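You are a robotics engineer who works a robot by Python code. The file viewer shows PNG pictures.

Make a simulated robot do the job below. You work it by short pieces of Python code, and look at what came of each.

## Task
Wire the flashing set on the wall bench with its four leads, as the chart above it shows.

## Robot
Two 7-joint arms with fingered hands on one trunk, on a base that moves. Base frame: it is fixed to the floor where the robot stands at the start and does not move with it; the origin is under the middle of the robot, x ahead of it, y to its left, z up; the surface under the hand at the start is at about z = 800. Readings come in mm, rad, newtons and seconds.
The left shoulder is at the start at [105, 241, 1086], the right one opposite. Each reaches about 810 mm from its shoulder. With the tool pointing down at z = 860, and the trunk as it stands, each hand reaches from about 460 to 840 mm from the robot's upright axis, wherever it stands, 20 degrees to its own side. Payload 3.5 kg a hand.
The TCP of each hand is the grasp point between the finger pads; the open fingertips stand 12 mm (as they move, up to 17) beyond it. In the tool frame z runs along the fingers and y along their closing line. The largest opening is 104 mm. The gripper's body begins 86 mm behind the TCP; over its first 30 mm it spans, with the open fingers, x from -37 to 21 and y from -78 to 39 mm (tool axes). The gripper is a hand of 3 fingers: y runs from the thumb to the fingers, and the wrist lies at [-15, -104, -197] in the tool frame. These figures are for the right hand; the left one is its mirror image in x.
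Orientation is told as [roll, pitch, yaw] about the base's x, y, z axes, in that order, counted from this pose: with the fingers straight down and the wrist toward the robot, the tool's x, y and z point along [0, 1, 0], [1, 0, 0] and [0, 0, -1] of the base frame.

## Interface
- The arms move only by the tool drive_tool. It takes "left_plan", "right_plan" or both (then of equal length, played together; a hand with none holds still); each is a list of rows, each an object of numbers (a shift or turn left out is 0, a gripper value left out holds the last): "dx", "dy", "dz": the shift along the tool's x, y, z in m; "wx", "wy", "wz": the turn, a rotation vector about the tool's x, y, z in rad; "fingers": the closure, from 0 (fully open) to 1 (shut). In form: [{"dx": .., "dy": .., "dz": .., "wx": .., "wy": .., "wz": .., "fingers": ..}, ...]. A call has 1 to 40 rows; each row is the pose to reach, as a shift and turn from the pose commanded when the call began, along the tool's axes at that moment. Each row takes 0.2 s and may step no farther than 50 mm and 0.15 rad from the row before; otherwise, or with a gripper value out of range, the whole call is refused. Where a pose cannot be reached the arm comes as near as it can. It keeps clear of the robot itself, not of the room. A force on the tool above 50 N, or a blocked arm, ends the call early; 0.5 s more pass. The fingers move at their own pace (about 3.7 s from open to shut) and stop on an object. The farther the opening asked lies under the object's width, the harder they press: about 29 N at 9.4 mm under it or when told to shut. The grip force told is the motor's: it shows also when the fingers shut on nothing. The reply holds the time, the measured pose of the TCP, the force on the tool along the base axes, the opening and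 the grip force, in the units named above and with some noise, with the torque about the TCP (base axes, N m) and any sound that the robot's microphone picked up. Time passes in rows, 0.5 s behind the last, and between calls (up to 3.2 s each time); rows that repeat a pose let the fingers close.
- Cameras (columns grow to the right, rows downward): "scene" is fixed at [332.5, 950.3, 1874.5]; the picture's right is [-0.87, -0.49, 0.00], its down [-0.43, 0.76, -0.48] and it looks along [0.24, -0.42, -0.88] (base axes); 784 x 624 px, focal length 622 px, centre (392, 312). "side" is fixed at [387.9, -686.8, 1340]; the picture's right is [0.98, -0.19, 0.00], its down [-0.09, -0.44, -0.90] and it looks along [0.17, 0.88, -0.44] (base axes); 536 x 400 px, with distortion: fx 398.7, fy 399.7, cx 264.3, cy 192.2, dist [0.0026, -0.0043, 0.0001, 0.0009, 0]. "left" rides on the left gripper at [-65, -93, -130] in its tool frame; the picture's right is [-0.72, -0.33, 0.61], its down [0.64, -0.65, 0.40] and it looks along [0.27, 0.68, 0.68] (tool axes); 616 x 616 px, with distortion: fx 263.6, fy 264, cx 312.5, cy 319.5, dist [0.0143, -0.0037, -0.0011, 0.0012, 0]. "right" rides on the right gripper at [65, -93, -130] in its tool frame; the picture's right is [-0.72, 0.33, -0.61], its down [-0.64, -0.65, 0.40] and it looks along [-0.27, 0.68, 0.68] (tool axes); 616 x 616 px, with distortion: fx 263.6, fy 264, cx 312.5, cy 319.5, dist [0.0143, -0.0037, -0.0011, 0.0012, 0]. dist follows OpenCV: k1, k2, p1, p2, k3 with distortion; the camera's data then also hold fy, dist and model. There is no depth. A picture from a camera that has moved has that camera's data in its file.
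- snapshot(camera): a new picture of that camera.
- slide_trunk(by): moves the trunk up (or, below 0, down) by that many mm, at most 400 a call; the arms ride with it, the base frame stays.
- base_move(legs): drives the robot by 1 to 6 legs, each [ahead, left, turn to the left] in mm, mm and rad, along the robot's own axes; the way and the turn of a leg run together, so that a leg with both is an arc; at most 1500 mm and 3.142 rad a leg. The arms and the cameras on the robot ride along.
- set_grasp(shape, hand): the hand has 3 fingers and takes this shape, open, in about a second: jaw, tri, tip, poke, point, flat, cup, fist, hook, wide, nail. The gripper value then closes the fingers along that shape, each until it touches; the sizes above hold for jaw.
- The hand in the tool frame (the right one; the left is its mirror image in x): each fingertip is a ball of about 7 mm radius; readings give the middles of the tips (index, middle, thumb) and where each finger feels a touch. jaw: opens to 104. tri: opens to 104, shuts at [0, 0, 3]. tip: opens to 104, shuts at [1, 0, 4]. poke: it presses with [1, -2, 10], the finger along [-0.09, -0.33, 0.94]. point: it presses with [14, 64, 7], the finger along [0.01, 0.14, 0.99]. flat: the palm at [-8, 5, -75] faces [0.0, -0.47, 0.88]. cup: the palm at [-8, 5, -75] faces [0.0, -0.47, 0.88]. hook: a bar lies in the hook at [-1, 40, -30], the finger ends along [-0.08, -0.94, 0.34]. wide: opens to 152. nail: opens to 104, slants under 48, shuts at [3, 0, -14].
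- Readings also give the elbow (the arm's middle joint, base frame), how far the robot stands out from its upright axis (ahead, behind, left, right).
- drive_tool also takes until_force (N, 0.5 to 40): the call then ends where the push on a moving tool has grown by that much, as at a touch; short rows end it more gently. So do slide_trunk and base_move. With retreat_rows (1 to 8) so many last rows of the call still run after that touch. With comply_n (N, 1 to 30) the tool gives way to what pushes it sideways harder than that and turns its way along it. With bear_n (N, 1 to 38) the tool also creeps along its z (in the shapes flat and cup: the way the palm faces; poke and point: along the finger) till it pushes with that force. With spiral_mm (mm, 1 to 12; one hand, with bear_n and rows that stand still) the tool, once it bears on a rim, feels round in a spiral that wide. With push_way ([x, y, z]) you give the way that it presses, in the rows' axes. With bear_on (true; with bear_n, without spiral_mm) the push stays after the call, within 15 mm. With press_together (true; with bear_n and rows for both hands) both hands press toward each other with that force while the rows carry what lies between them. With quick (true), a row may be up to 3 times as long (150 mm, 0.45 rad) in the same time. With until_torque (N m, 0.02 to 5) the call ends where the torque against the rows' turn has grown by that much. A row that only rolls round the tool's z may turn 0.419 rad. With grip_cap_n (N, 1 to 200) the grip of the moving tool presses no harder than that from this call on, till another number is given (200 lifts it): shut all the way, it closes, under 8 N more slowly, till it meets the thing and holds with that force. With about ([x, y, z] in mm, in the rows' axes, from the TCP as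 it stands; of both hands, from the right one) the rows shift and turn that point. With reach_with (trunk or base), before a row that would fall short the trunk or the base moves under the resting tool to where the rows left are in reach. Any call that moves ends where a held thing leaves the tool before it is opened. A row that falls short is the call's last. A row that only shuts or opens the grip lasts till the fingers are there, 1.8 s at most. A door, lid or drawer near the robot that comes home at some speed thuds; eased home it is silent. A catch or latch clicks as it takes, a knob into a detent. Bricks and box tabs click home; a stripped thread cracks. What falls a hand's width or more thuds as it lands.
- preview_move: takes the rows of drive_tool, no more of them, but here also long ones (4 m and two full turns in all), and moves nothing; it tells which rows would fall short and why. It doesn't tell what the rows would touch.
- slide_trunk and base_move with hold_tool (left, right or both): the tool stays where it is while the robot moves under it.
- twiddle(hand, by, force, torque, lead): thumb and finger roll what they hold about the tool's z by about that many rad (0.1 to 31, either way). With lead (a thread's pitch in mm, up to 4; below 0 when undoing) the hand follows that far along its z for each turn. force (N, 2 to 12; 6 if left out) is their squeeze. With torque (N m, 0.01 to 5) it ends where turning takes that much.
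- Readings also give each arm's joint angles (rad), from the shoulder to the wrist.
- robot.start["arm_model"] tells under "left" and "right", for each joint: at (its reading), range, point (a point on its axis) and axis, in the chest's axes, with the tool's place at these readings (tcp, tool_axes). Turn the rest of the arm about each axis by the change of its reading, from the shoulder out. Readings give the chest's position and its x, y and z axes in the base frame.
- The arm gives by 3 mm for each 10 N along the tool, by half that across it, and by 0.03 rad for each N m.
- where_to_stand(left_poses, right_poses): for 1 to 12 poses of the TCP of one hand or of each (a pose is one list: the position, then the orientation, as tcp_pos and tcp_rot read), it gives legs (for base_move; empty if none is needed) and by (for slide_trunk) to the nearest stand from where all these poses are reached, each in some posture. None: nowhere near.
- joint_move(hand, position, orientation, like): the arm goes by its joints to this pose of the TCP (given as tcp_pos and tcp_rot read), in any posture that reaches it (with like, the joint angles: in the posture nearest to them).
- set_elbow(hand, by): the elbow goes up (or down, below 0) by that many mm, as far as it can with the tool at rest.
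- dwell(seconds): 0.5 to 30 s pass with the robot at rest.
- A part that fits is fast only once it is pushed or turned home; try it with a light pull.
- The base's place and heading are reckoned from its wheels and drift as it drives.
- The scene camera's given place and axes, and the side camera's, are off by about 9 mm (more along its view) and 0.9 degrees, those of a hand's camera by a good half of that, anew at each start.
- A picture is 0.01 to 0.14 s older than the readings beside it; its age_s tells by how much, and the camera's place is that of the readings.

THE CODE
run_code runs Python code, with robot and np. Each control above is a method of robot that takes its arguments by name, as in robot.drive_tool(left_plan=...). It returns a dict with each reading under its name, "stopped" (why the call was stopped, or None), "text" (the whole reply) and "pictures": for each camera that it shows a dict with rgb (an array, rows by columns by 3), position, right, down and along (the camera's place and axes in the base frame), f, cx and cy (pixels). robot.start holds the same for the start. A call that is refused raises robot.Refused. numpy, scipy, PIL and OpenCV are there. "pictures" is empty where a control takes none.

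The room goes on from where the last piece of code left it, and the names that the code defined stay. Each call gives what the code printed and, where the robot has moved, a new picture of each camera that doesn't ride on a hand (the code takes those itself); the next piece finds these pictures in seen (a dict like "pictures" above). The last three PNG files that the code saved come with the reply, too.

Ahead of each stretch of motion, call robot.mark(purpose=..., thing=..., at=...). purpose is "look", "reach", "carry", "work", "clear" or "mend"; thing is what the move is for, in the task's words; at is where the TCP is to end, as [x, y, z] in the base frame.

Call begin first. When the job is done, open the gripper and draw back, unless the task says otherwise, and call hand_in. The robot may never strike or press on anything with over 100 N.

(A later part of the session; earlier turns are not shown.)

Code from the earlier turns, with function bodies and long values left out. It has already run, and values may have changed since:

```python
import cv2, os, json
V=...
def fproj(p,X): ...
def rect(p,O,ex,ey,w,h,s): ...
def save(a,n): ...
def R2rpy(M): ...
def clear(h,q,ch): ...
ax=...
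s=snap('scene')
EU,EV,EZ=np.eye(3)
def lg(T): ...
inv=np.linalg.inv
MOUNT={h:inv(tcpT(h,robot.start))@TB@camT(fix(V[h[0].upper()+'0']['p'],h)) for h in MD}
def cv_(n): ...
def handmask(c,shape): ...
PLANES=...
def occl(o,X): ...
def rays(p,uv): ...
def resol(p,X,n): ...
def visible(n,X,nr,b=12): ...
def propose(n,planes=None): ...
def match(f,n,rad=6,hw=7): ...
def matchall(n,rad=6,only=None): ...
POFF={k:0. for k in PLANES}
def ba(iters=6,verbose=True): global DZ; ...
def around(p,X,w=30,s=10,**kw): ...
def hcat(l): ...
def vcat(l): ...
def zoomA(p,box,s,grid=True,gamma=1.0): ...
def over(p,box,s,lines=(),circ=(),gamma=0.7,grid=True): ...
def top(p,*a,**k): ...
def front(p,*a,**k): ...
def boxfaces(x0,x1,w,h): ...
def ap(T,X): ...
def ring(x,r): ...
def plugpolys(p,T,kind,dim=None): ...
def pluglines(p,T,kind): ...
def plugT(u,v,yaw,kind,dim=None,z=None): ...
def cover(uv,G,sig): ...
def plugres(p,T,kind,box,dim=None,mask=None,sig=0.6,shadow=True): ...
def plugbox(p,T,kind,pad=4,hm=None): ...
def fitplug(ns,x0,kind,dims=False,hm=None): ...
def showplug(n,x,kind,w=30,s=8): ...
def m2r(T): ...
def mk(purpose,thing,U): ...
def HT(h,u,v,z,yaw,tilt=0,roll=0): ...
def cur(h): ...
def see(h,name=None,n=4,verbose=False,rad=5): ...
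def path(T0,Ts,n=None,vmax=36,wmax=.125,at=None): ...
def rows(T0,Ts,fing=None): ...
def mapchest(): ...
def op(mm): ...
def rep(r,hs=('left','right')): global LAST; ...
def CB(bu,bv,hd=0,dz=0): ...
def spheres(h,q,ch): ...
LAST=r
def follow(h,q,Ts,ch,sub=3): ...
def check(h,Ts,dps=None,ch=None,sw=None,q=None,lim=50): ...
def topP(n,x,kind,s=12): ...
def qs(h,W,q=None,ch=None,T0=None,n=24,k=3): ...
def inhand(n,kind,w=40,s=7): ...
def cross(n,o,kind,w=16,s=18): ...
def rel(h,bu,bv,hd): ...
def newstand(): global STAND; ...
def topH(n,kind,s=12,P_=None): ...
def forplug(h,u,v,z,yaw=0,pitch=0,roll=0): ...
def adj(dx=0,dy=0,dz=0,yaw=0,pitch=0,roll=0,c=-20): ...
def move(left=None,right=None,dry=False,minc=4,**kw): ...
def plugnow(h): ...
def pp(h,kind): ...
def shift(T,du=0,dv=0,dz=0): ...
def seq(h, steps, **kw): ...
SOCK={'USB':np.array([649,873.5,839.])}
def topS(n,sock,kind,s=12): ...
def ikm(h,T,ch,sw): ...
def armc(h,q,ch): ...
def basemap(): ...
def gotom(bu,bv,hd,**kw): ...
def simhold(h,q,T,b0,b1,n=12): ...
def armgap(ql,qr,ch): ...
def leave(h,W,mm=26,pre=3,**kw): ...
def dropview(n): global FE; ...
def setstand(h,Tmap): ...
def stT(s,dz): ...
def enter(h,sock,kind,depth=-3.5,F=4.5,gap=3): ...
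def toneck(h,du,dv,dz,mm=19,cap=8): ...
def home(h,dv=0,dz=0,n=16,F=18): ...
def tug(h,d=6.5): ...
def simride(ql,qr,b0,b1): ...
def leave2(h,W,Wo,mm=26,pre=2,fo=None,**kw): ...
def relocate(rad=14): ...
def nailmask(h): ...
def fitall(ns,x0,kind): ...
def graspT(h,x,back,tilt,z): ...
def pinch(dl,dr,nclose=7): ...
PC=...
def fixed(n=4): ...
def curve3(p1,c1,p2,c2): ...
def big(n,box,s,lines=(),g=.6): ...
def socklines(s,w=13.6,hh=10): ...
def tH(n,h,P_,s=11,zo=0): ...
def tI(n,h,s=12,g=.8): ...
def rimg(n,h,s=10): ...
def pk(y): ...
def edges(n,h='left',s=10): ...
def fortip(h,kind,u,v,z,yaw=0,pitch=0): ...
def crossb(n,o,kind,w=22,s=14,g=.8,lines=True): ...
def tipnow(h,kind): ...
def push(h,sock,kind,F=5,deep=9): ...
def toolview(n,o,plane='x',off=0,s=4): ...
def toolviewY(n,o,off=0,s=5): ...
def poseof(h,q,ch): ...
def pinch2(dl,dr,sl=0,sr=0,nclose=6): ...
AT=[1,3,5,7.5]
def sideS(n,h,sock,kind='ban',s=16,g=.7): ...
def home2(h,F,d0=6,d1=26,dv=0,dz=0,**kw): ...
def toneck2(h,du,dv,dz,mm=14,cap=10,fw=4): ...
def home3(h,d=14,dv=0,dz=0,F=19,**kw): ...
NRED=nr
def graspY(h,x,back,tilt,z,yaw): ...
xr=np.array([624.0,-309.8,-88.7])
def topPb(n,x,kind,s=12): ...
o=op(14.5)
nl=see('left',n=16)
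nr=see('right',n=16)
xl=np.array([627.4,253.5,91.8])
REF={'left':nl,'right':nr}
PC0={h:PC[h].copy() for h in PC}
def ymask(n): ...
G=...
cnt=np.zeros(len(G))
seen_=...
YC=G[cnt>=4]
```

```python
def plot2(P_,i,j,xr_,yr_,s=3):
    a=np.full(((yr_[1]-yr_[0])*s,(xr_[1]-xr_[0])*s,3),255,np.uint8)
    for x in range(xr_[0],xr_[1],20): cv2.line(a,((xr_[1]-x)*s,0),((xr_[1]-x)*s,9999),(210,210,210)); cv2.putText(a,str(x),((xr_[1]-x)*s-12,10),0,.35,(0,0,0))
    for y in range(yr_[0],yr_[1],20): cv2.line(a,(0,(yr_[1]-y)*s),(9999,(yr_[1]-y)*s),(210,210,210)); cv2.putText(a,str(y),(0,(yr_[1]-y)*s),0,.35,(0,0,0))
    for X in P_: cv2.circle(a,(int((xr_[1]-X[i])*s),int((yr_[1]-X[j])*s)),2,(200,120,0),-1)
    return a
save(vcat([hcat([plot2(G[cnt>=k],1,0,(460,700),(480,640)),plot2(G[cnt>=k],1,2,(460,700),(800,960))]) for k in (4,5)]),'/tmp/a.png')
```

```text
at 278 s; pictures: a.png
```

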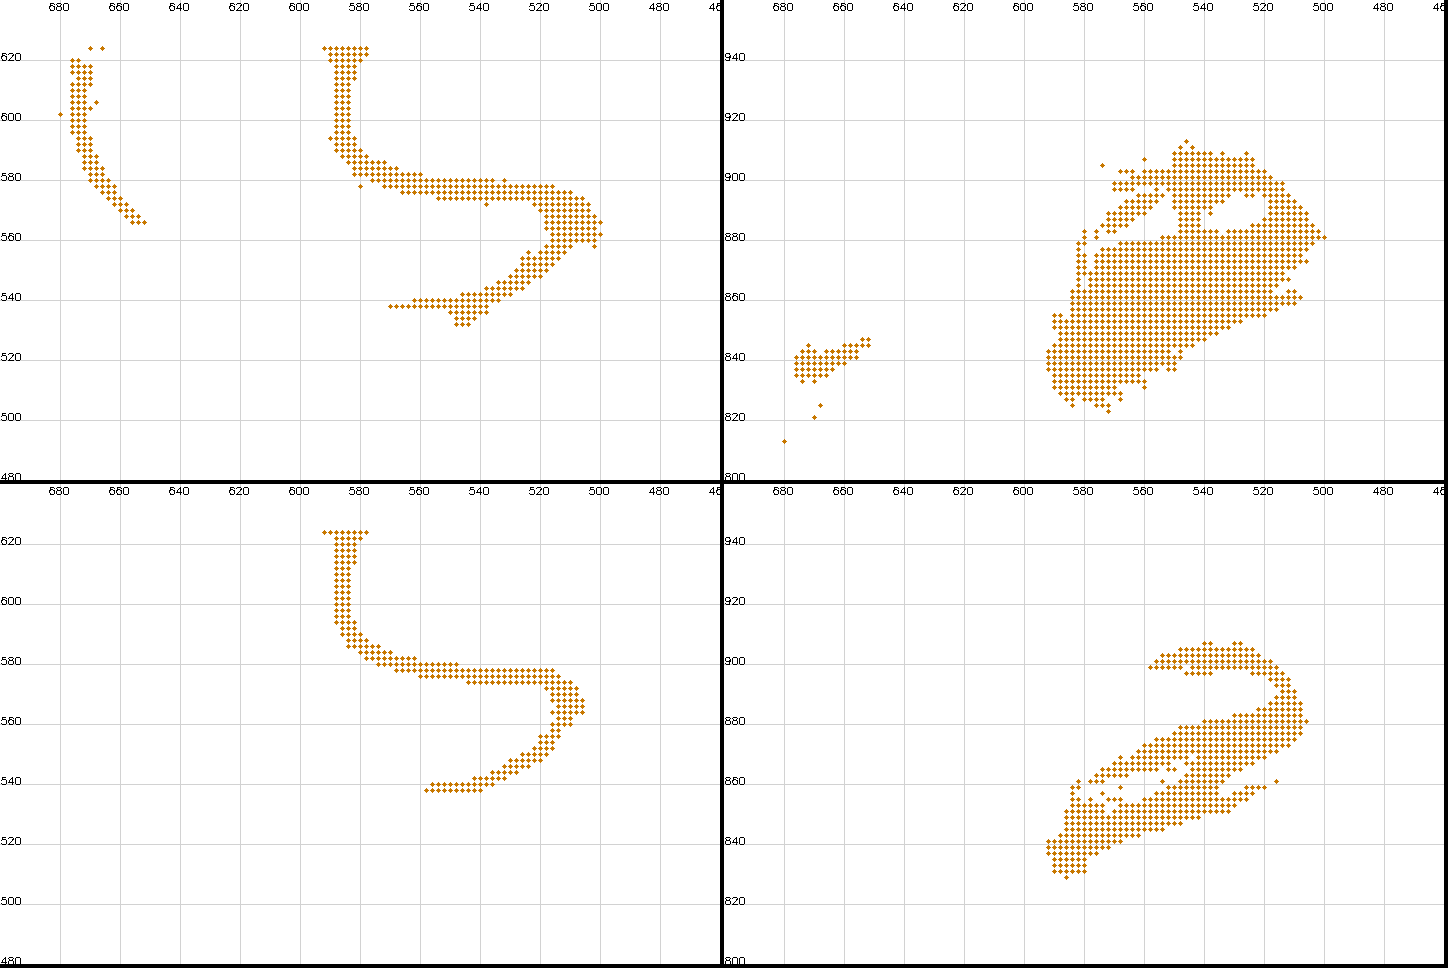

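```python
TL=cur('left');TR=cur('right')
WL=[shift(TL,dz=18,dv=-6),HT('left',627,210,880,-8,4),HT('left',626,172,955,-38,2),HT('left',628,130,992,-74,0)]
WR=[shift(TR,dz=18),HT('right',628,-296,882,11,15),HT('right',638,-291,955,38,14),HT('right',652,-285,992,70,12)]
ql=check('left',path(TL,WL,at=AT)); qr=check('right',path(TR,WR,at=AT)); b1=basemap()
PC['left']=PC0['left']@adj(0.4,0.2,-0.7); PC['right']=PC0['right']@adj(0.3,-0.2,-0.8)
TF=forplug('left',630,532.4,838.6); TG=forplug('right',630,291.4,838.6); print(TF[:3,3],TG[:3,3])
for b2 in [(186,530,-17),(186,560,-17),(186,560,-22),(186,540,-25)]:
    ch2=CB(*b2); print(b2); simride(ql,qr,b1,b2); TL2=poseof('left',ql,ch2); TR2=poseof('right',qr,ch2); print('  ',TL2[:3,3].round(),TR2[:3,3].round())
    q=check('left',path(TL2,[HT('left',642,482,945,-90,-8),HT('left',620,478,888,-90,-9),HT('left',613,485,846,-90,-2),HT('left',613,510,836,-90,2),TF,shift(TF,-3)]),q=ql,ch=ch2); print('   end',clear('left',q,ch2)['card'])
    check('right',path(TR2,[HT('right',590,220,900,80,16),TG,shift(TG,15)]),q=qr,ch=ch2)
```

```text
check left sw 97 94 84 margin 0.60 err 0.0 {'sup': (4, 'palm', 0)} q_end [ 1.3   0.79 -1.73  1.73  1.53 -0.62 -0.39]
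  check right sw 94 86 80 margin 0.73 err 0.0 {} q_end [ 1.24  1.04 -1.63  1.55  1.88 -0.63 -1.13]
[616.72 530.82 827.94] [618.39 293.5  829.86]
(186, 530, -17)
  ride {'leftsup': (62, 'thumb', 0.6), 'leftcard': (48, 'cam', 0.6)}
   [643. 524. 991.] [568. 115. 991.]
  check left sw 85 88 80 margin 0.74 err 0.0 {'card': (19, 'fore', 8), 'sup': (21, 'fing', 3), 'box': (23, 'palm', 7)} q_end [ 0.99  0.62 -1.82  1.4   1.43 -0.3  -0.6 ]
   end (19, 'fore')
  check right sw 80 88 97 margin 0.61 err 0.0 {'sup': (9, 'palm', 11)} q_end [ 0.95  0.25 -1.48  0.65  2.07 -0.83 -2.03]
(186, 560, -17)
  ride {'leftsup': (63, 'thumb', 0.5), 'leftcard': (48, 'cam', 0.6)}
   [643. 554. 991.] [568. 145. 991.]
  check left sw 85 91 81 margin 0.73 err 0.0 {'card': (20, 'fore', 10), 'sup': (22, 'fing', 4), 'box': (22, 'palm', 9)} q_end [ 1.01  0.54 -1.83  1.35  1.37 -0.31 -0.51]
   end (20, 'fore')
  check right sw 81 88 96 margin 0.51 err 0.0 {'sup': (9, 'palm', 11)} q_end [ 0.95  0.25 -1.46  0.54  2.12 -0.9  -2.13]
(186, 560, -22)
  ride {'leftsup': (61, 'thumb', 0.6), 'leftcard': (50, 'cam', 0.6)}
   [640. 514. 991.] [531. 113. 991.]
  check left sw 84 86 79 margin 0.73 err 0.0 {'card': (20, 'cam', 3), 'sup': (22, 'fing', 3), 'box': (23, 'palm', 7)} q_end [ 0.98  0.65 -1.82  1.45  1.17 -0.28 -0.29]
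   end (25, 'cam')
  check right sw 81 91 100 margin 0.25 err 8.9 {'sup': (16, 'palm', 11)} q_end [ 0.98  0.05 -1.44  0.28  2.12 -1.   -2.25]
(186, 540, -25)
  ride {'leftsup': (61, 'thumb', 0.5), 'leftcard': (53, 'cam', 0.7)}
   [637. 471. 991.] [507.  76. 991.]
  check left sw 84 82 77 margin 0.74 err 0.0 {'card': (19, 'cam', 3), 'sup': (23, 'fing', 3), 'box': (22, 'palm', 7)} q_end [ 0.93  0.77 -1.79  1.53  1.09 -0.26 -0.24]
   end (25, 'cam')
  check right sw 81 91 97 margin 0.22 err 14.7 {'sup': (21, 'palm', 12)} q_end [ 1.   -0.04 -1.54  0.25  2.19 -0.98 -2.24]
at 278 s; pictures: none, as the robot has not moved
```

```python
mk('carry','black lead',TF[:3,3])
r=move(left=WL,right=WR,at=AT,grip_cap_n=10,fl=1.0,fr=1.0,minc=2)
nl=see('left',n=12); nr=see('right',n=12)
def gm(a,g=.65): return ((a/255)**g*255).astype(np.uint8)
save(gm(vcat([hcat([topH(REF['left'],'ban'),topH(REF['right'],'ban')]),hcat([topH(nl,'ban'),topH(nr,'ban')])])),'/tmp/b.png')
save(hcat([V[nl]['p']['rgb'],V[nr]['p']['rgb']]),'/tmp/a.png')
simride(LAST['left_joint angles'],LAST['right_joint angles'],basemap(),(186,530,-17))
```

```text
t 283.0 stopped: None | base [189.67  33.45] -1.5 chest [ 196.   29. 1361.] ['left_touch: [[-1.6, 3.6, -11.7], -, [-2.2, -6.3, -12.4]]', 'right_touch: [[3.0, 3.7, -13.1], -, [3.0, -6.0, -13.7]]']
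  left [628.4 131.4 991.9] rpy [ -0.    0.1 -74.2] F [0.2 0.1 0. ] M [ 0.02 -0.01  0.  ] w 6.7 g 10.3 tips [-4.4, 9.2, -13.7] [-4.8, -11.7, -14.6]
     q [ 1.3   0.79 -1.73  1.72  1.54 -0.63 -0.39] m0.79 sw 84 elb [ 461.  449. 1286.] {}
  right [ 651.3 -282.3  991.1] rpy [-11.7   0.2  70.3] F [ 0.3 -0.4  0.5] M [ 0.05 -0.01 -0.01] w 5.7 g 4.9 tips [3.8, 8.9, -12.3] [3.6, -12.0, -15.5]
     q [ 1.25  1.04 -1.64  1.54  1.89 -0.64 -1.13] m0.93 sw 81 elb [ 352. -467. 1296.] {}
L137 matched 0 new 0 kin [-0. -0.  0. -0.  0.  0.] tcp [628.4  131.38 991.89] [ -0.    0.1 -74.2]
R138 matched 17 new 0 kin [ 0.6  0.5 -0.1  0.3  1.9  1.5] tcp [ 652.34 -282.7   991.69] [-11.7   0.1  70.3]
  ride {'leftsup': (62, 'thumb', 0.6), 'leftcard': (49, 'cam', 0.6)}
at 283 s; pictures: scene, side, b.png, a.png
```

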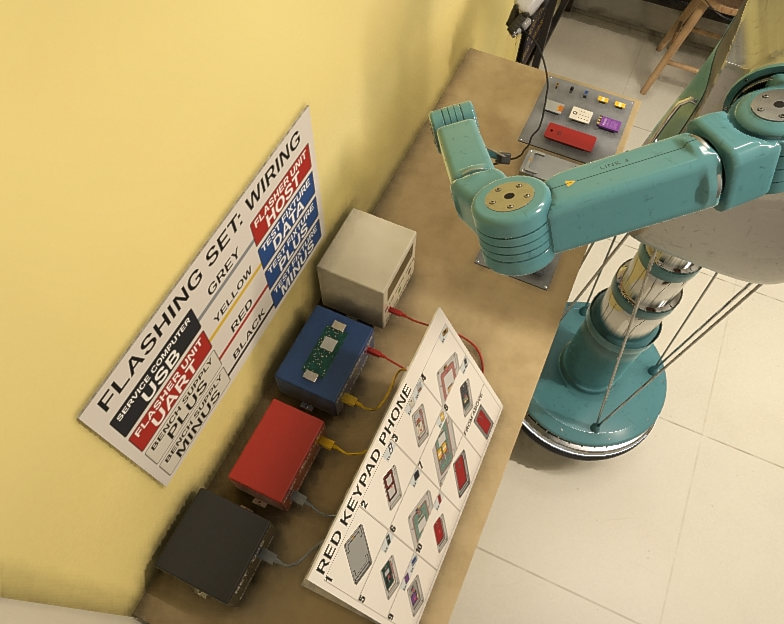

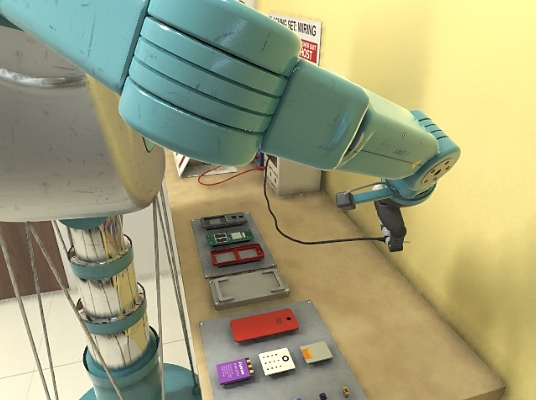

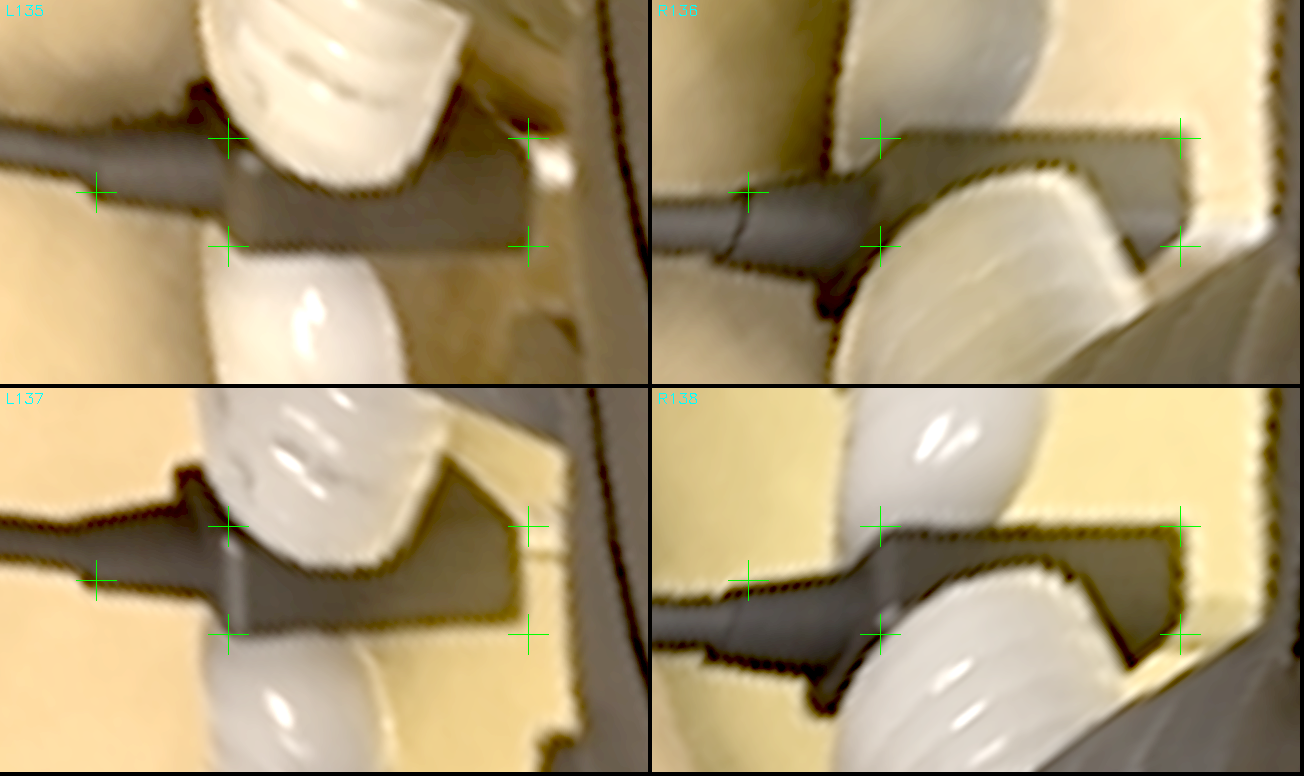

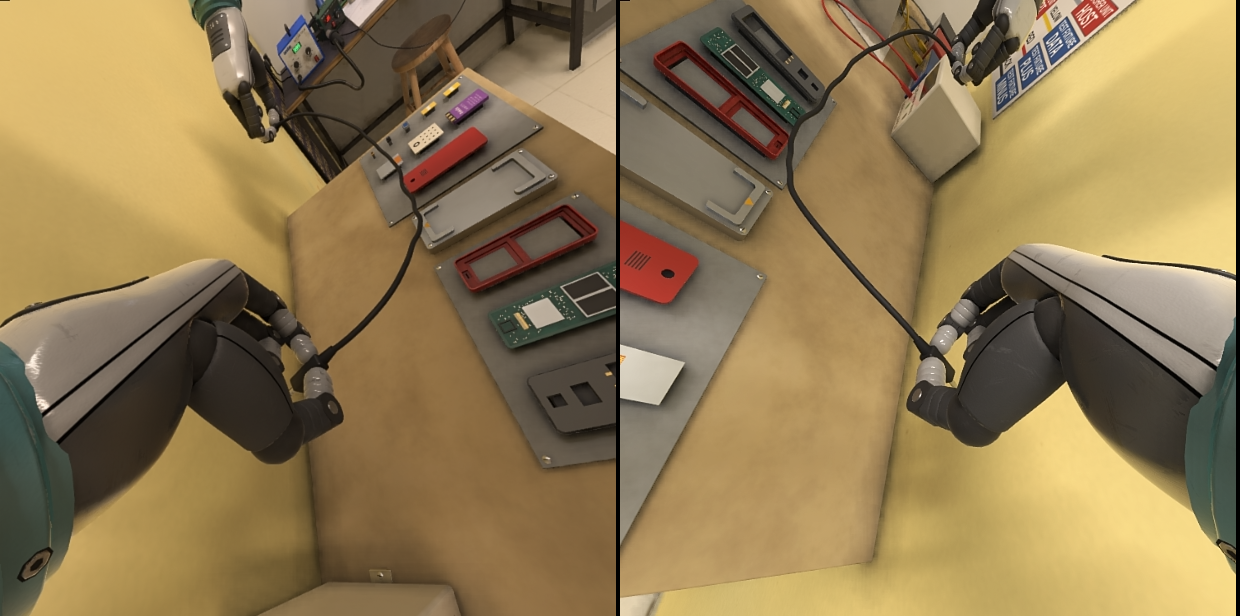

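```python
for i in range(3):
    s_=robot.snapshot(camera='right'); print({k:s_[k] for k in s_ if k in('time','right_gripper_force','right_width','right_touch','left_gripper_force')})
```

```text
{}
{}
{}
at 283 s; pictures: none, as the robot has not moved
```

```python
r=gotom(186,535,-17); relocate(); print(basemap())
nl=see('left',n=8); nr=see('right',n=8); print(basemap())
save(hcat([V[nl]['p']['rgb'],V[nr]['p']['rgb']]),'/tmp/a.png')
PC['left']=PC0['left']@adj(-0.3,0.1,-0.7,yaw=2.2,pitch=1.2); PC['right']=PC0['right']@adj(0.1,0.1,-0.7)
save(gm(hcat([topH(nl,'ban'),topH(nr,'ban')])),'/tmp/b.png')
TF=forplug('left',630,532.4,838.6,pitch=1); TG=forplug('right',630,291.4,838.6); print(TF[:3,3],np.degrees(R2rpy(TF[:3,:3])),TG[:3,3])
WL=[HT('left',641,484,945,-90,-8),HT('left',620,478,888,-90,-9),HT('left',612,484,848,-91,-2),HT('left',612,509,837,-92,2),TF]
WR=[HT('right',592,200,900,80,16),TG]
move(left=WL,right=WR,dry=True,n=16)
for a,b in zip(path(cur('left'),WL,16),path(cur('right'),WR,16)): print(a[:3,3].round(),b[:3,3].round(),round(np.linalg.norm(a[:3,3]-b[:3,3])))
```

```text
t 286.1 stopped: None | base [175.96 549.45] -14.4 chest [ 199.  543. 1361.] ['left_touch: [[-1.0, 4.2, -11.8], -, [-1.4, -6.0, -12.0]]', 'right_touch: [[2.6, 4.4, -13.2], -, [3.3, -5.6, -13.5]]']
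  left [641.7 546.8 991.1] rpy [ -0.    0.1 -86.8] F [ 0.6 -0.9 -0.7] M [0.01 0.03 0.  ] w 6.7 g 10.1 tips [-4.4, 9.2, -13.7] [-3.3, -12.5, -15.0]
     q [ 1.3   0.79 -1.73  1.72  1.53 -0.62 -0.39] m0.79 sw 84 elb [ 550.  894. 1286.] {'card': (51, 'cam')}
  right [573.1 138.1 990.8] rpy [-11.6   0.2  57.5] F [-1.   1.2 -0.6] M [ 0.02 -0.05  0.  ] w 5.7 g 4.8 tips [3.8, 8.9, -12.3] [3.6, -12.0, -15.5]
     q [ 1.25  1.04 -1.64  1.54  1.89 -0.64 -1.13] m0.92 sw 81 elb [ 242.   24. 1295.] {}
relocate 144 137 [ -8.26   0.57 -29.92] [-14.28  -5.43 -41.84]
[184.51 536.18 -16.76]
L139 matched 21 new 0 kin [ 0.   0.   0.   0.7 -0.  -0.4] tcp [642.23 534.19 991.08] [ -0.1   0.1 -87.6]
R140 matched 134 new 1 kin [-0.4  0.4  0.3 -0.2  0.6 -1.3] tcp [569.03 125.87 990.42] [-11.7   0.2  56.9]
[184.76 537.28 -16.78]
[617.34 530.66 828.38] [  5.11  -0.12 -92.9 ] [618.54 293.18 829.82]
  check left sw 84 89 82 margin 0.78 err 0.0 {'card': (19, 'cam', 7), 'sup': (23, 'fing', 6), 'box': (22, 'palm', 15)} q_end [ 0.98  0.59 -1.79  1.36  1.52 -0.33 -0.73]
  check right sw 80 86 94 margin 0.75 err 0.0 {'sup': (24, 'palm', 15)} q_end [ 0.94  0.35 -1.52  0.79  2.07 -0.79 -1.98]
16 rows every row is in reach
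[642. 526. 987.] [570. 130. 984.] 402
[642. 515. 980.] [572. 136. 975.] 386
[642. 503. 971.] [575. 143. 965.] 366
[642. 492. 960.] [578. 153. 953.] 346
[641. 485. 947.] [581. 163. 940.] 327
[638. 482. 932.] [584. 174. 926.] 312
[630. 479. 914.] [588. 187. 913.] 295
[622. 478. 895.] [592. 200. 900.] 280
[617. 478. 877.] [596. 214. 887.] 266
[613. 481. 859.] [600. 228. 875.] 254
[612. 485. 847.] [604. 242. 864.] 244
[612. 496. 841.] [608. 255. 855.] 242
[612. 509. 837.] [611. 267. 846.] 242
[613. 518. 833.] [614. 278. 839.] 240
[615. 526. 830.] [617. 287. 834.] 239
[617. 531. 828.] [619. 293. 830.] 237
at 286 s; pictures: scene, side, a.png, b.png
```

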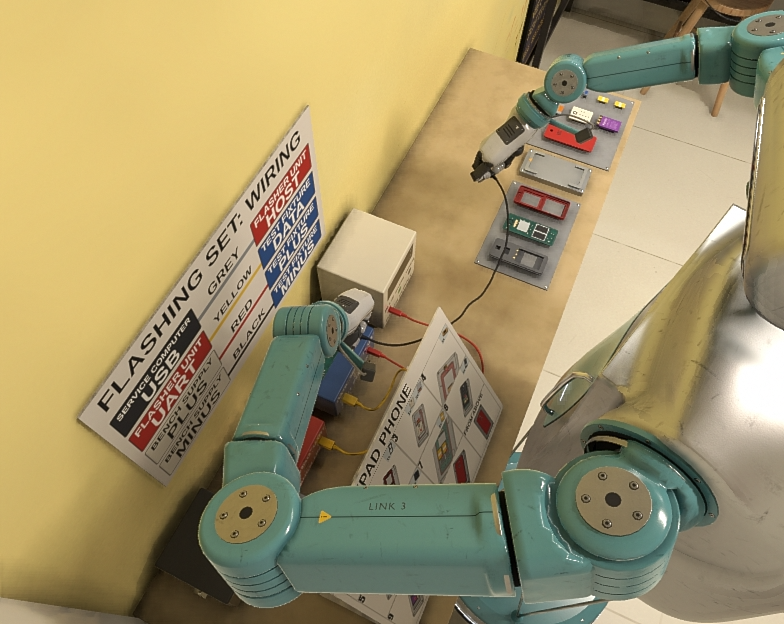

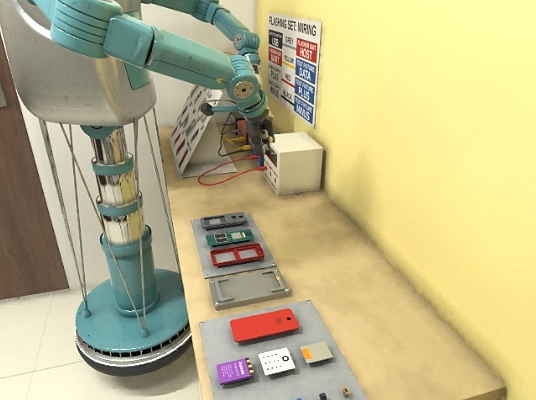

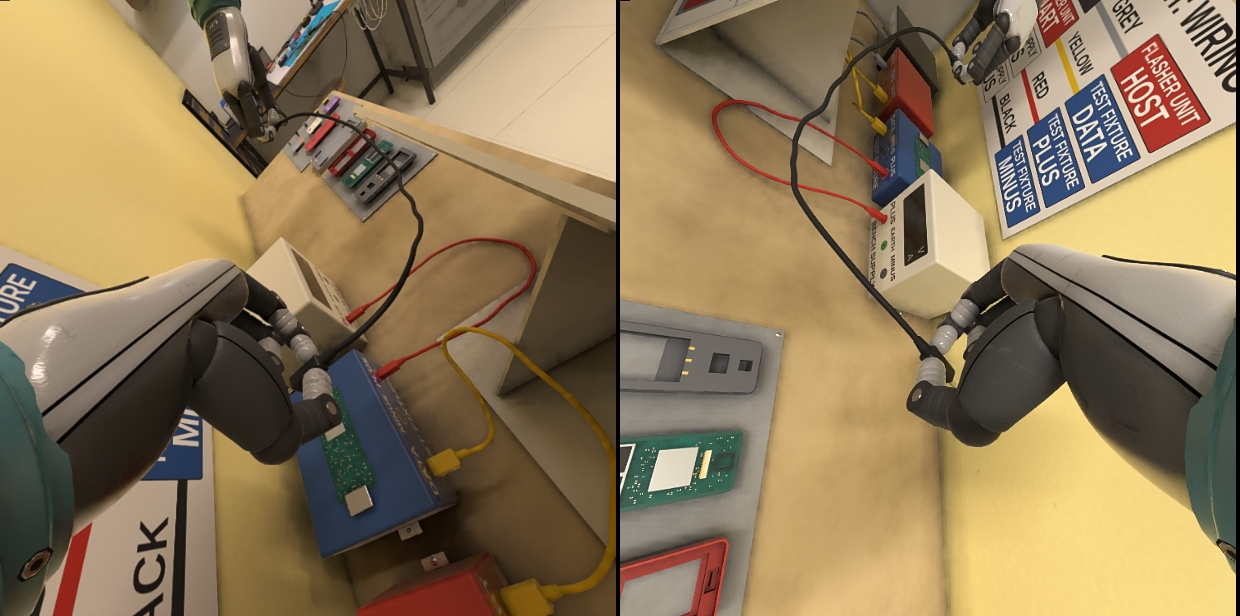

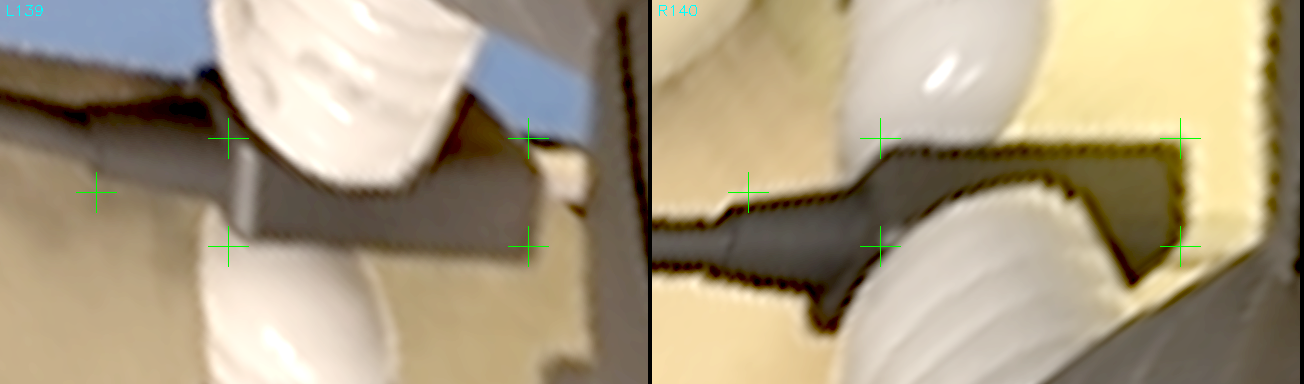

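```python
PC['left']=PC0['left']@adj(0.6,0.2,-0.7,yaw=-0.3)
TF=forplug('left',630,532.4,838.8,pitch=0.5); print(TF[:3,3],np.degrees(R2rpy(TF[:3,:3])))
WL=[HT('left',641,484,945,-90,-8),HT('left',620,479,888,-90,-9),HT('left',612,486,850,-90,-2),HT('left',612,513,840,-90,2),TF]
r=move(left=WL,right=WR,n=17,hold=1,fl=1.0,fr=1.0,grip_cap_n=10.5)
nl=see('left',n=24); nr=see('right',n=24); pp('left','ban'); pp('right','ban')
save(hcat([V[nl]['p']['rgb'],V[nr]['p']['rgb']]),'/tmp/a.png')
save(vcat([gm(hcat([topH(nl,'ban'),topH(nr,'ban')])),hcat([sideS(nr,'left','FMINUS'),sideS(nl,'right','SMINUS')]),hcat([crossb(nr,nl,'ban',18,12),crossb(nl,nr,'ban',18,12)])]),'/tmp/b.png')
```

```text
[616.37 530.87 828.32] [  4.41  -0.13 -90.4 ]
t 290.4 stopped: None | base [179.34 550.13] -14.1 chest [ 198.  538. 1362.] ['left_touch: [[-1.7, 3.9, -11.9], -, [-1.0, -5.3, -14.0]]', 'right_touch: [[3.6, 3.6, -13.3], -, [3.3, -6.0, -13.5]]']
  left [616.7 531.4 827.7] rpy [  4.   -0.1 -90.3] F [-0.4  0.2 -0.7] M [-0.   -0.01 -0.02] w 7.2 g 10.7 tips [-3.8, 9.3, -14.3] [-2.9, -10.9, -14.9]
     q [ 0.99  0.59 -1.81  1.36  1.49 -0.31 -0.65] m0.75 sw 81 elb [ 534.  838. 1202.] {'card': (22, 'fore'), 'box': (21, 'palm')}
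  right [618.  294.3 829.7] rpy [-16.    0.   89.9] F [-0.2  0.2 -0.1] M [0.02 0.02 0.02] w 5.7 g 4.9 tips [3.8, 8.9, -12.3] [3.6, -12.0, -15.5]
     q [ 0.93  0.34 -1.49  0.78  2.05 -0.79 -1.99] m0.74 sw 96 elb [ 347.  165. 1178.] {'sup': (24, 'palm')}
L141 matched 14 new 3 kin [ 0.1  0.5 -0.3 -0.5  0.7  0.1] tcp [616.95 532.34 827.6 ] [  4.   -0.1 -90.3]
R142 matched 11 new 1 kin [-0.4 -0.   0.2  0.3 -0.7 -0.4] tcp [617.83 294.64 829.18] [-16.   0.  90.]
  shoulder [630.65 533.87 837.97] tip [644.14 533.89 837.76] rpy [0.1 0.9 0.1]
  shoulder [629.27 292.88 837.95] tip [642.77 292.87 837.99] rpy [-0.1 -0.1 -0. ]
at 290 s; pictures: scene, side, a.png, b.png
```

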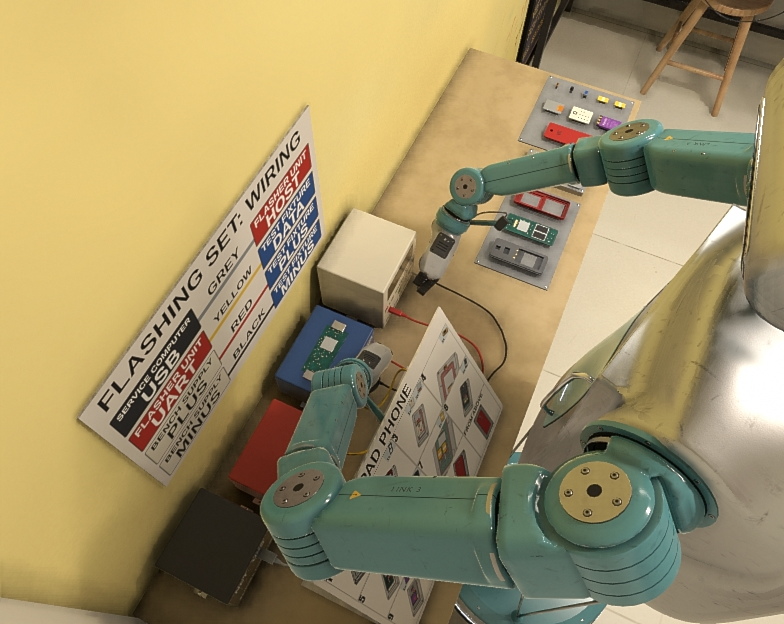

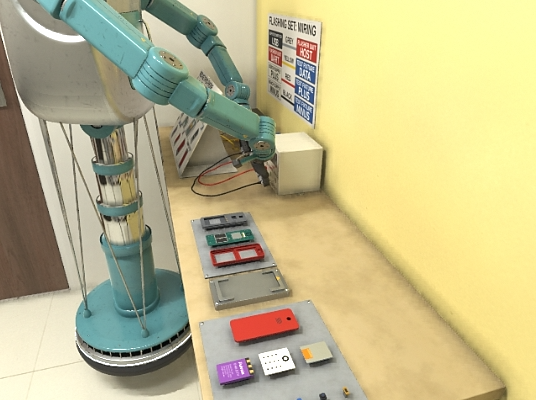

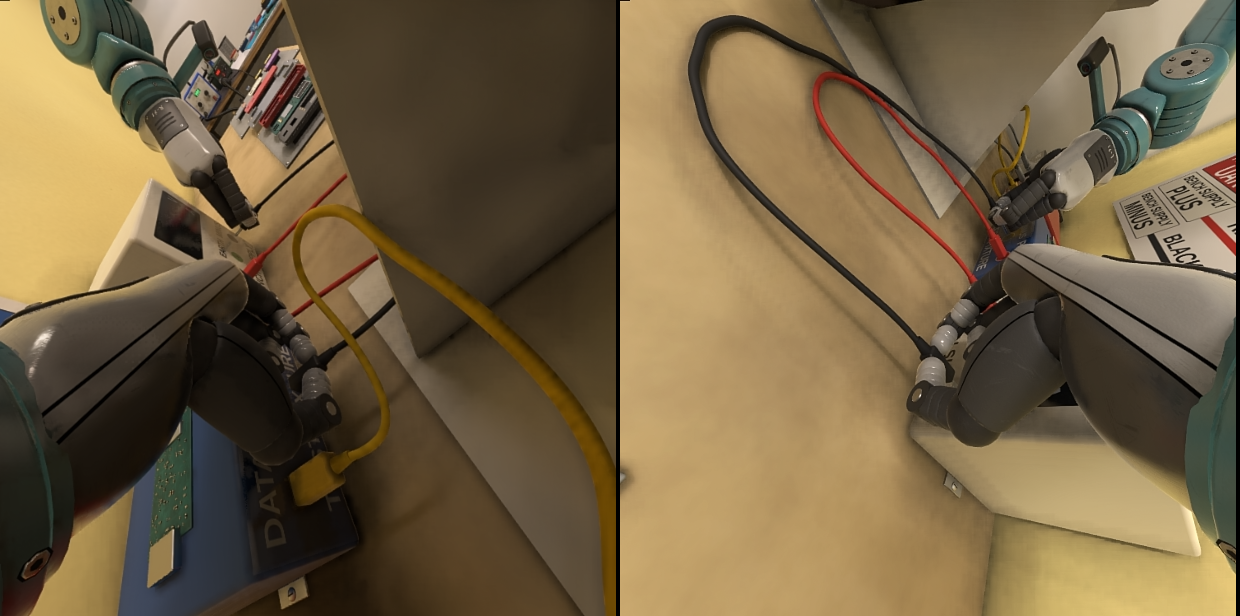

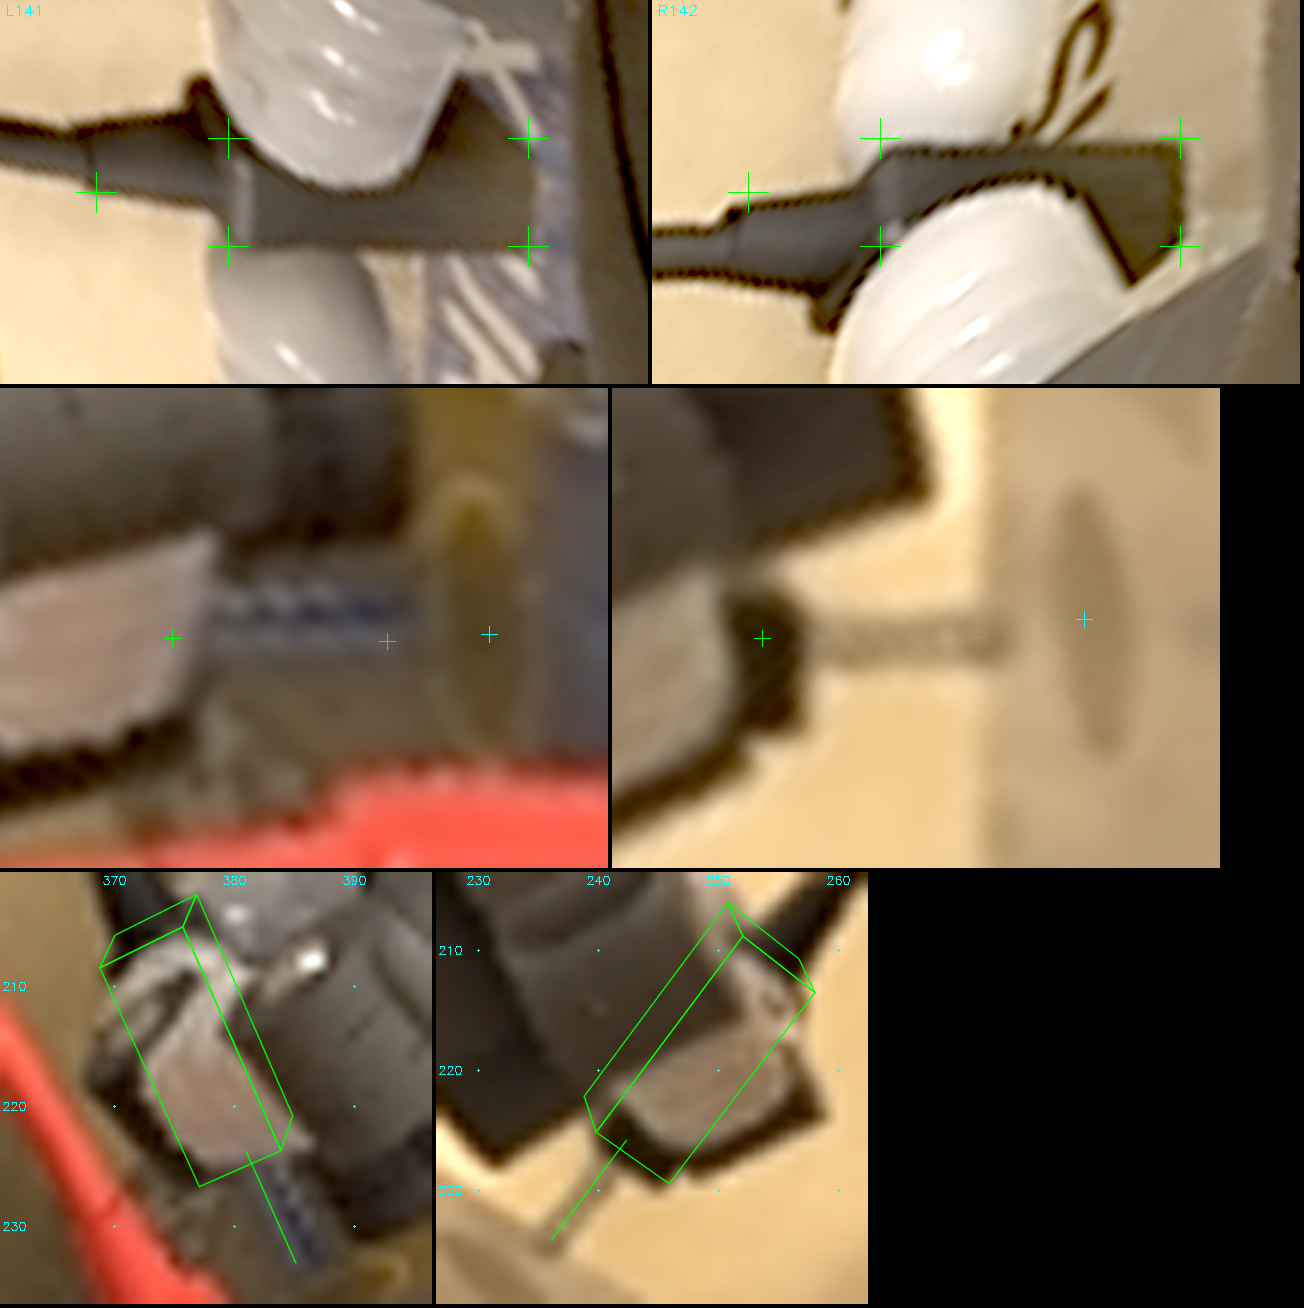

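```python
save(vcat([hcat([front(cv_(nl),612,552,u=649.9,z1=872,z0=797,s=7,gamma=.45,st=10),front(cv_('R2'),612,552,u=649.9,z1=872,z0=797,s=7,gamma=.55,st=10)]),hcat([front(cv_(nr),320,255,u=649.9,z1=872,z0=797,s=7,gamma=1,st=10),front(cv_(NRED),320,255,u=649.9,z1=872,z0=797,s=7,gamma=1,st=10),front(cv_('R116'),320,255,u=649.9,z1=872,z0=797,s=7,gamma=1,st=10)])]),'/tmp/a.png')
```

```text
at 290 s; pictures: a.png
```

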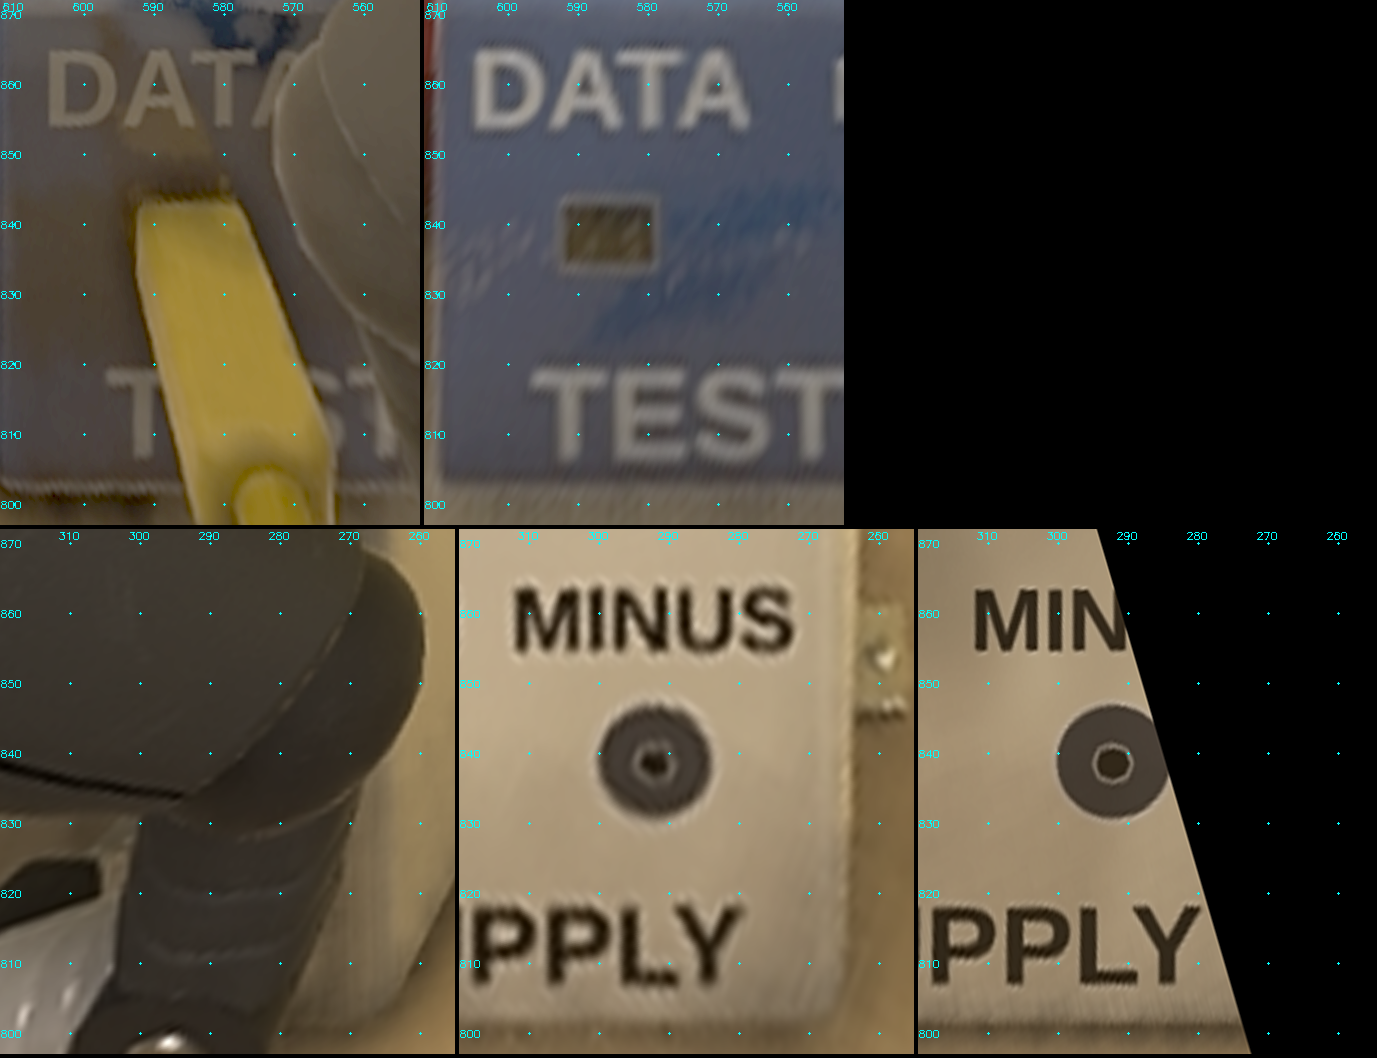

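```python
print({k:round(float(o),2) for k,o in POFF.items()},{k:PLANES[k][0] for k in PLANES})
def holepos(n,v0,z0=838.6):
    a=rect(cv_(n),[649.9,v0+6,z0+6],-EV,-EZ,12,12,10).astype(float).sum(2); yy,xx=np.mgrid[-35:36,-35:36]; rr=np.hypot(xx,yy)/10; k=np.exp(-((rr-2.8)/.35)**2); k=k/k.sum()-(rr<2)/(rr<2).sum()
    c=cv2.filter2D(a,-1,k)[35:-35,35:-35]; i,j=np.unravel_index(c.argmax(),c.shape); return v0+6-(j+35)/10,z0+6-(i+35)/10
A=[holepos(n,533) for n in('L99','R75','L101')]; B=[holepos(n,292) for n in('R116','R120',NRED)]; print(A,B)
SOCK['FMINUS']=np.r_[649.9,np.mean(A,0)]; SOCK['SMINUS']=np.r_[649.9,np.mean(B,0)]
PC['left']=PC['left']@adj(0.4,0,0.4,pitch=-0.5)
D_={h:SOCK[s]-tipnow(h,'ban') for h,s in(('left','FMINUS'),('right','SMINUS'))}; print(D_)
assert all(abs(d[1])<1.6 and abs(d[2])<1.3 for d in D_.values())
def seq2(sl,sr,**kw):
    pl={}
    for h,steps in(('left',sl),('right',sr)):
        T0=cur(h); pl[h+'_plan']=[dict(rows(T0,[shift(T0,*s[:3])])[0],**({'fingers':float(s[3])} if len(s)>3 else {})) for s in steps]
    r=robot.drive_tool(**pl,**kw); rep(r); return r
def st(d,cv=0,cz=0):
    g=d[0]-2.6; return [(g*.4,(d[1]+cv)*.7,(d[2]+cz)*.7),(g*.8,d[1]+cv,d[2]+cz)]+[(g+.3+1.1*i,d[1]+cv,d[2]+cz) for i in range(12)]
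mk('work','black lead plugs into fixture MINUS and supply MINUS',[636,531,828])
r=seq2(st(D_['left'],-0.4,0.3),st(D_['right']),until_force=3)
nl=see('left',n=12); nr=see('right',n=12); pp('left','ban'); pp('right','ban')
save(vcat([gm(hcat([topH(nl,'ban'),topH(nr,'ban')])),gm(hcat([topS(nl,'FMINUS','ban'),topS(nr,'SMINUS','ban')])),hcat([sideS(nr,'left','FMINUS'),sideS(nl,'right','SMINUS')])]),'/tmp/b.png')
```

```text
{'sup': -0.0, 'fix': -0.0, 'fl': -0.02, 'pc': 0.73, 'chart': -1.95, 'card': 3.02, 'tab': 0.0, 'pcb': -3.03} {'sup': array([650., 413., 935.]), 'fix': array([650., 606., 872.]), 'fl': array([650., 794., 872.]), 'pc': array([650., 953., 872.]), 'chart': array([ 790.,  800., 1270.]), 'card': array([ 534.,  884., 1061.]), 'tab': array([ 790. , 1030. ,  800.5]), 'pcb': array([720., 585., 880.])}
[(np.float64(533.2), np.float64(838.7)), (np.float64(533.4), np.float64(838.6)), (np.float64(533.1), np.float64(838.7))] [(np.float64(292.2), np.float64(838.5)), (np.float64(292.2), np.float64(838.6)), (np.float64(292.1), np.float64(838.5))]
{'left': array([ 5.35, -0.65,  0.22]), 'right': array([ 7.13, -0.7 ,  0.55])}
t 292.9 stopped: stopped in row 10 (right hand): the force on the tool changed by as much as was asked; the commanded pose now lies on the row's line, as far along as the tool got | base [179.34 550.13] -14.1 chest [ 198.  538. 1362.] ['left_touch: [[-2.0, 4.4, -12.4], -, [-1.4, -5.9, -13.5]]', 'right_touch: [[0.9, 2.6, -10.3], -, [1.9, -5.4, -12.8]]', "stopped in row 10 (right hand): the force on the tool changed by as much as was asked; the commanded pose now lies on the row's line, as far along as the tool got"]
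  left [624.5 530.7 828.6] rpy [  4.1  -0.1 -90.3] F [ 0.3  0.7 -0.5] M [0.   0.   0.03] w 7.2 g 10.5 tips [-3.8, 9.3, -14.3] [-3.1, -12.3, -14.2]
     q [ 0.99  0.58 -1.79  1.33  1.55 -0.33 -0.71] m0.78 sw 82 elb [ 534.  835. 1201.] {'card': (26, 'fore'), 'box': (17, 'palm')}
  right [628.  293.5 830.2] rpy [-16.   0.  90.] F [-0.4  0.4  0. ] M [-0.02 -0.03  0.01] w 6.1 g 8.1 tips [2.7, 9.3, -14.1] [3.6, -12.0, -15.5]
     q [ 0.94  0.29 -1.47  0.68  2.06 -0.83 -2.03] m0.65 sw 97 elb [ 355.  178. 1178.] {'sup': (15, 'palm')}
L143 matched 12 new 0 kin [-0.8 -0.1  0.1 -0.7  0.3 -0.1] tcp [625.23 530.32 829.08] [  4.1  -0.1 -90.2]
R144 matched 14 new 1 kin [ 0.1  0.1 -0.6  0.   0.7 -0.1] tcp [628.16 292.96 830.73] [-16.  -0.  90.]
  shoulder [639.33 531.89 840.05] tip [652.83 531.93 839.97] rpy [0.1 0.3 0.1]
  shoulder [639.59 291.19 839.52] tip [653.09 291.19 839.56] rpy [-0.1 -0.1  0. ]
at 293 s; pictures: scene, side, b.png
```

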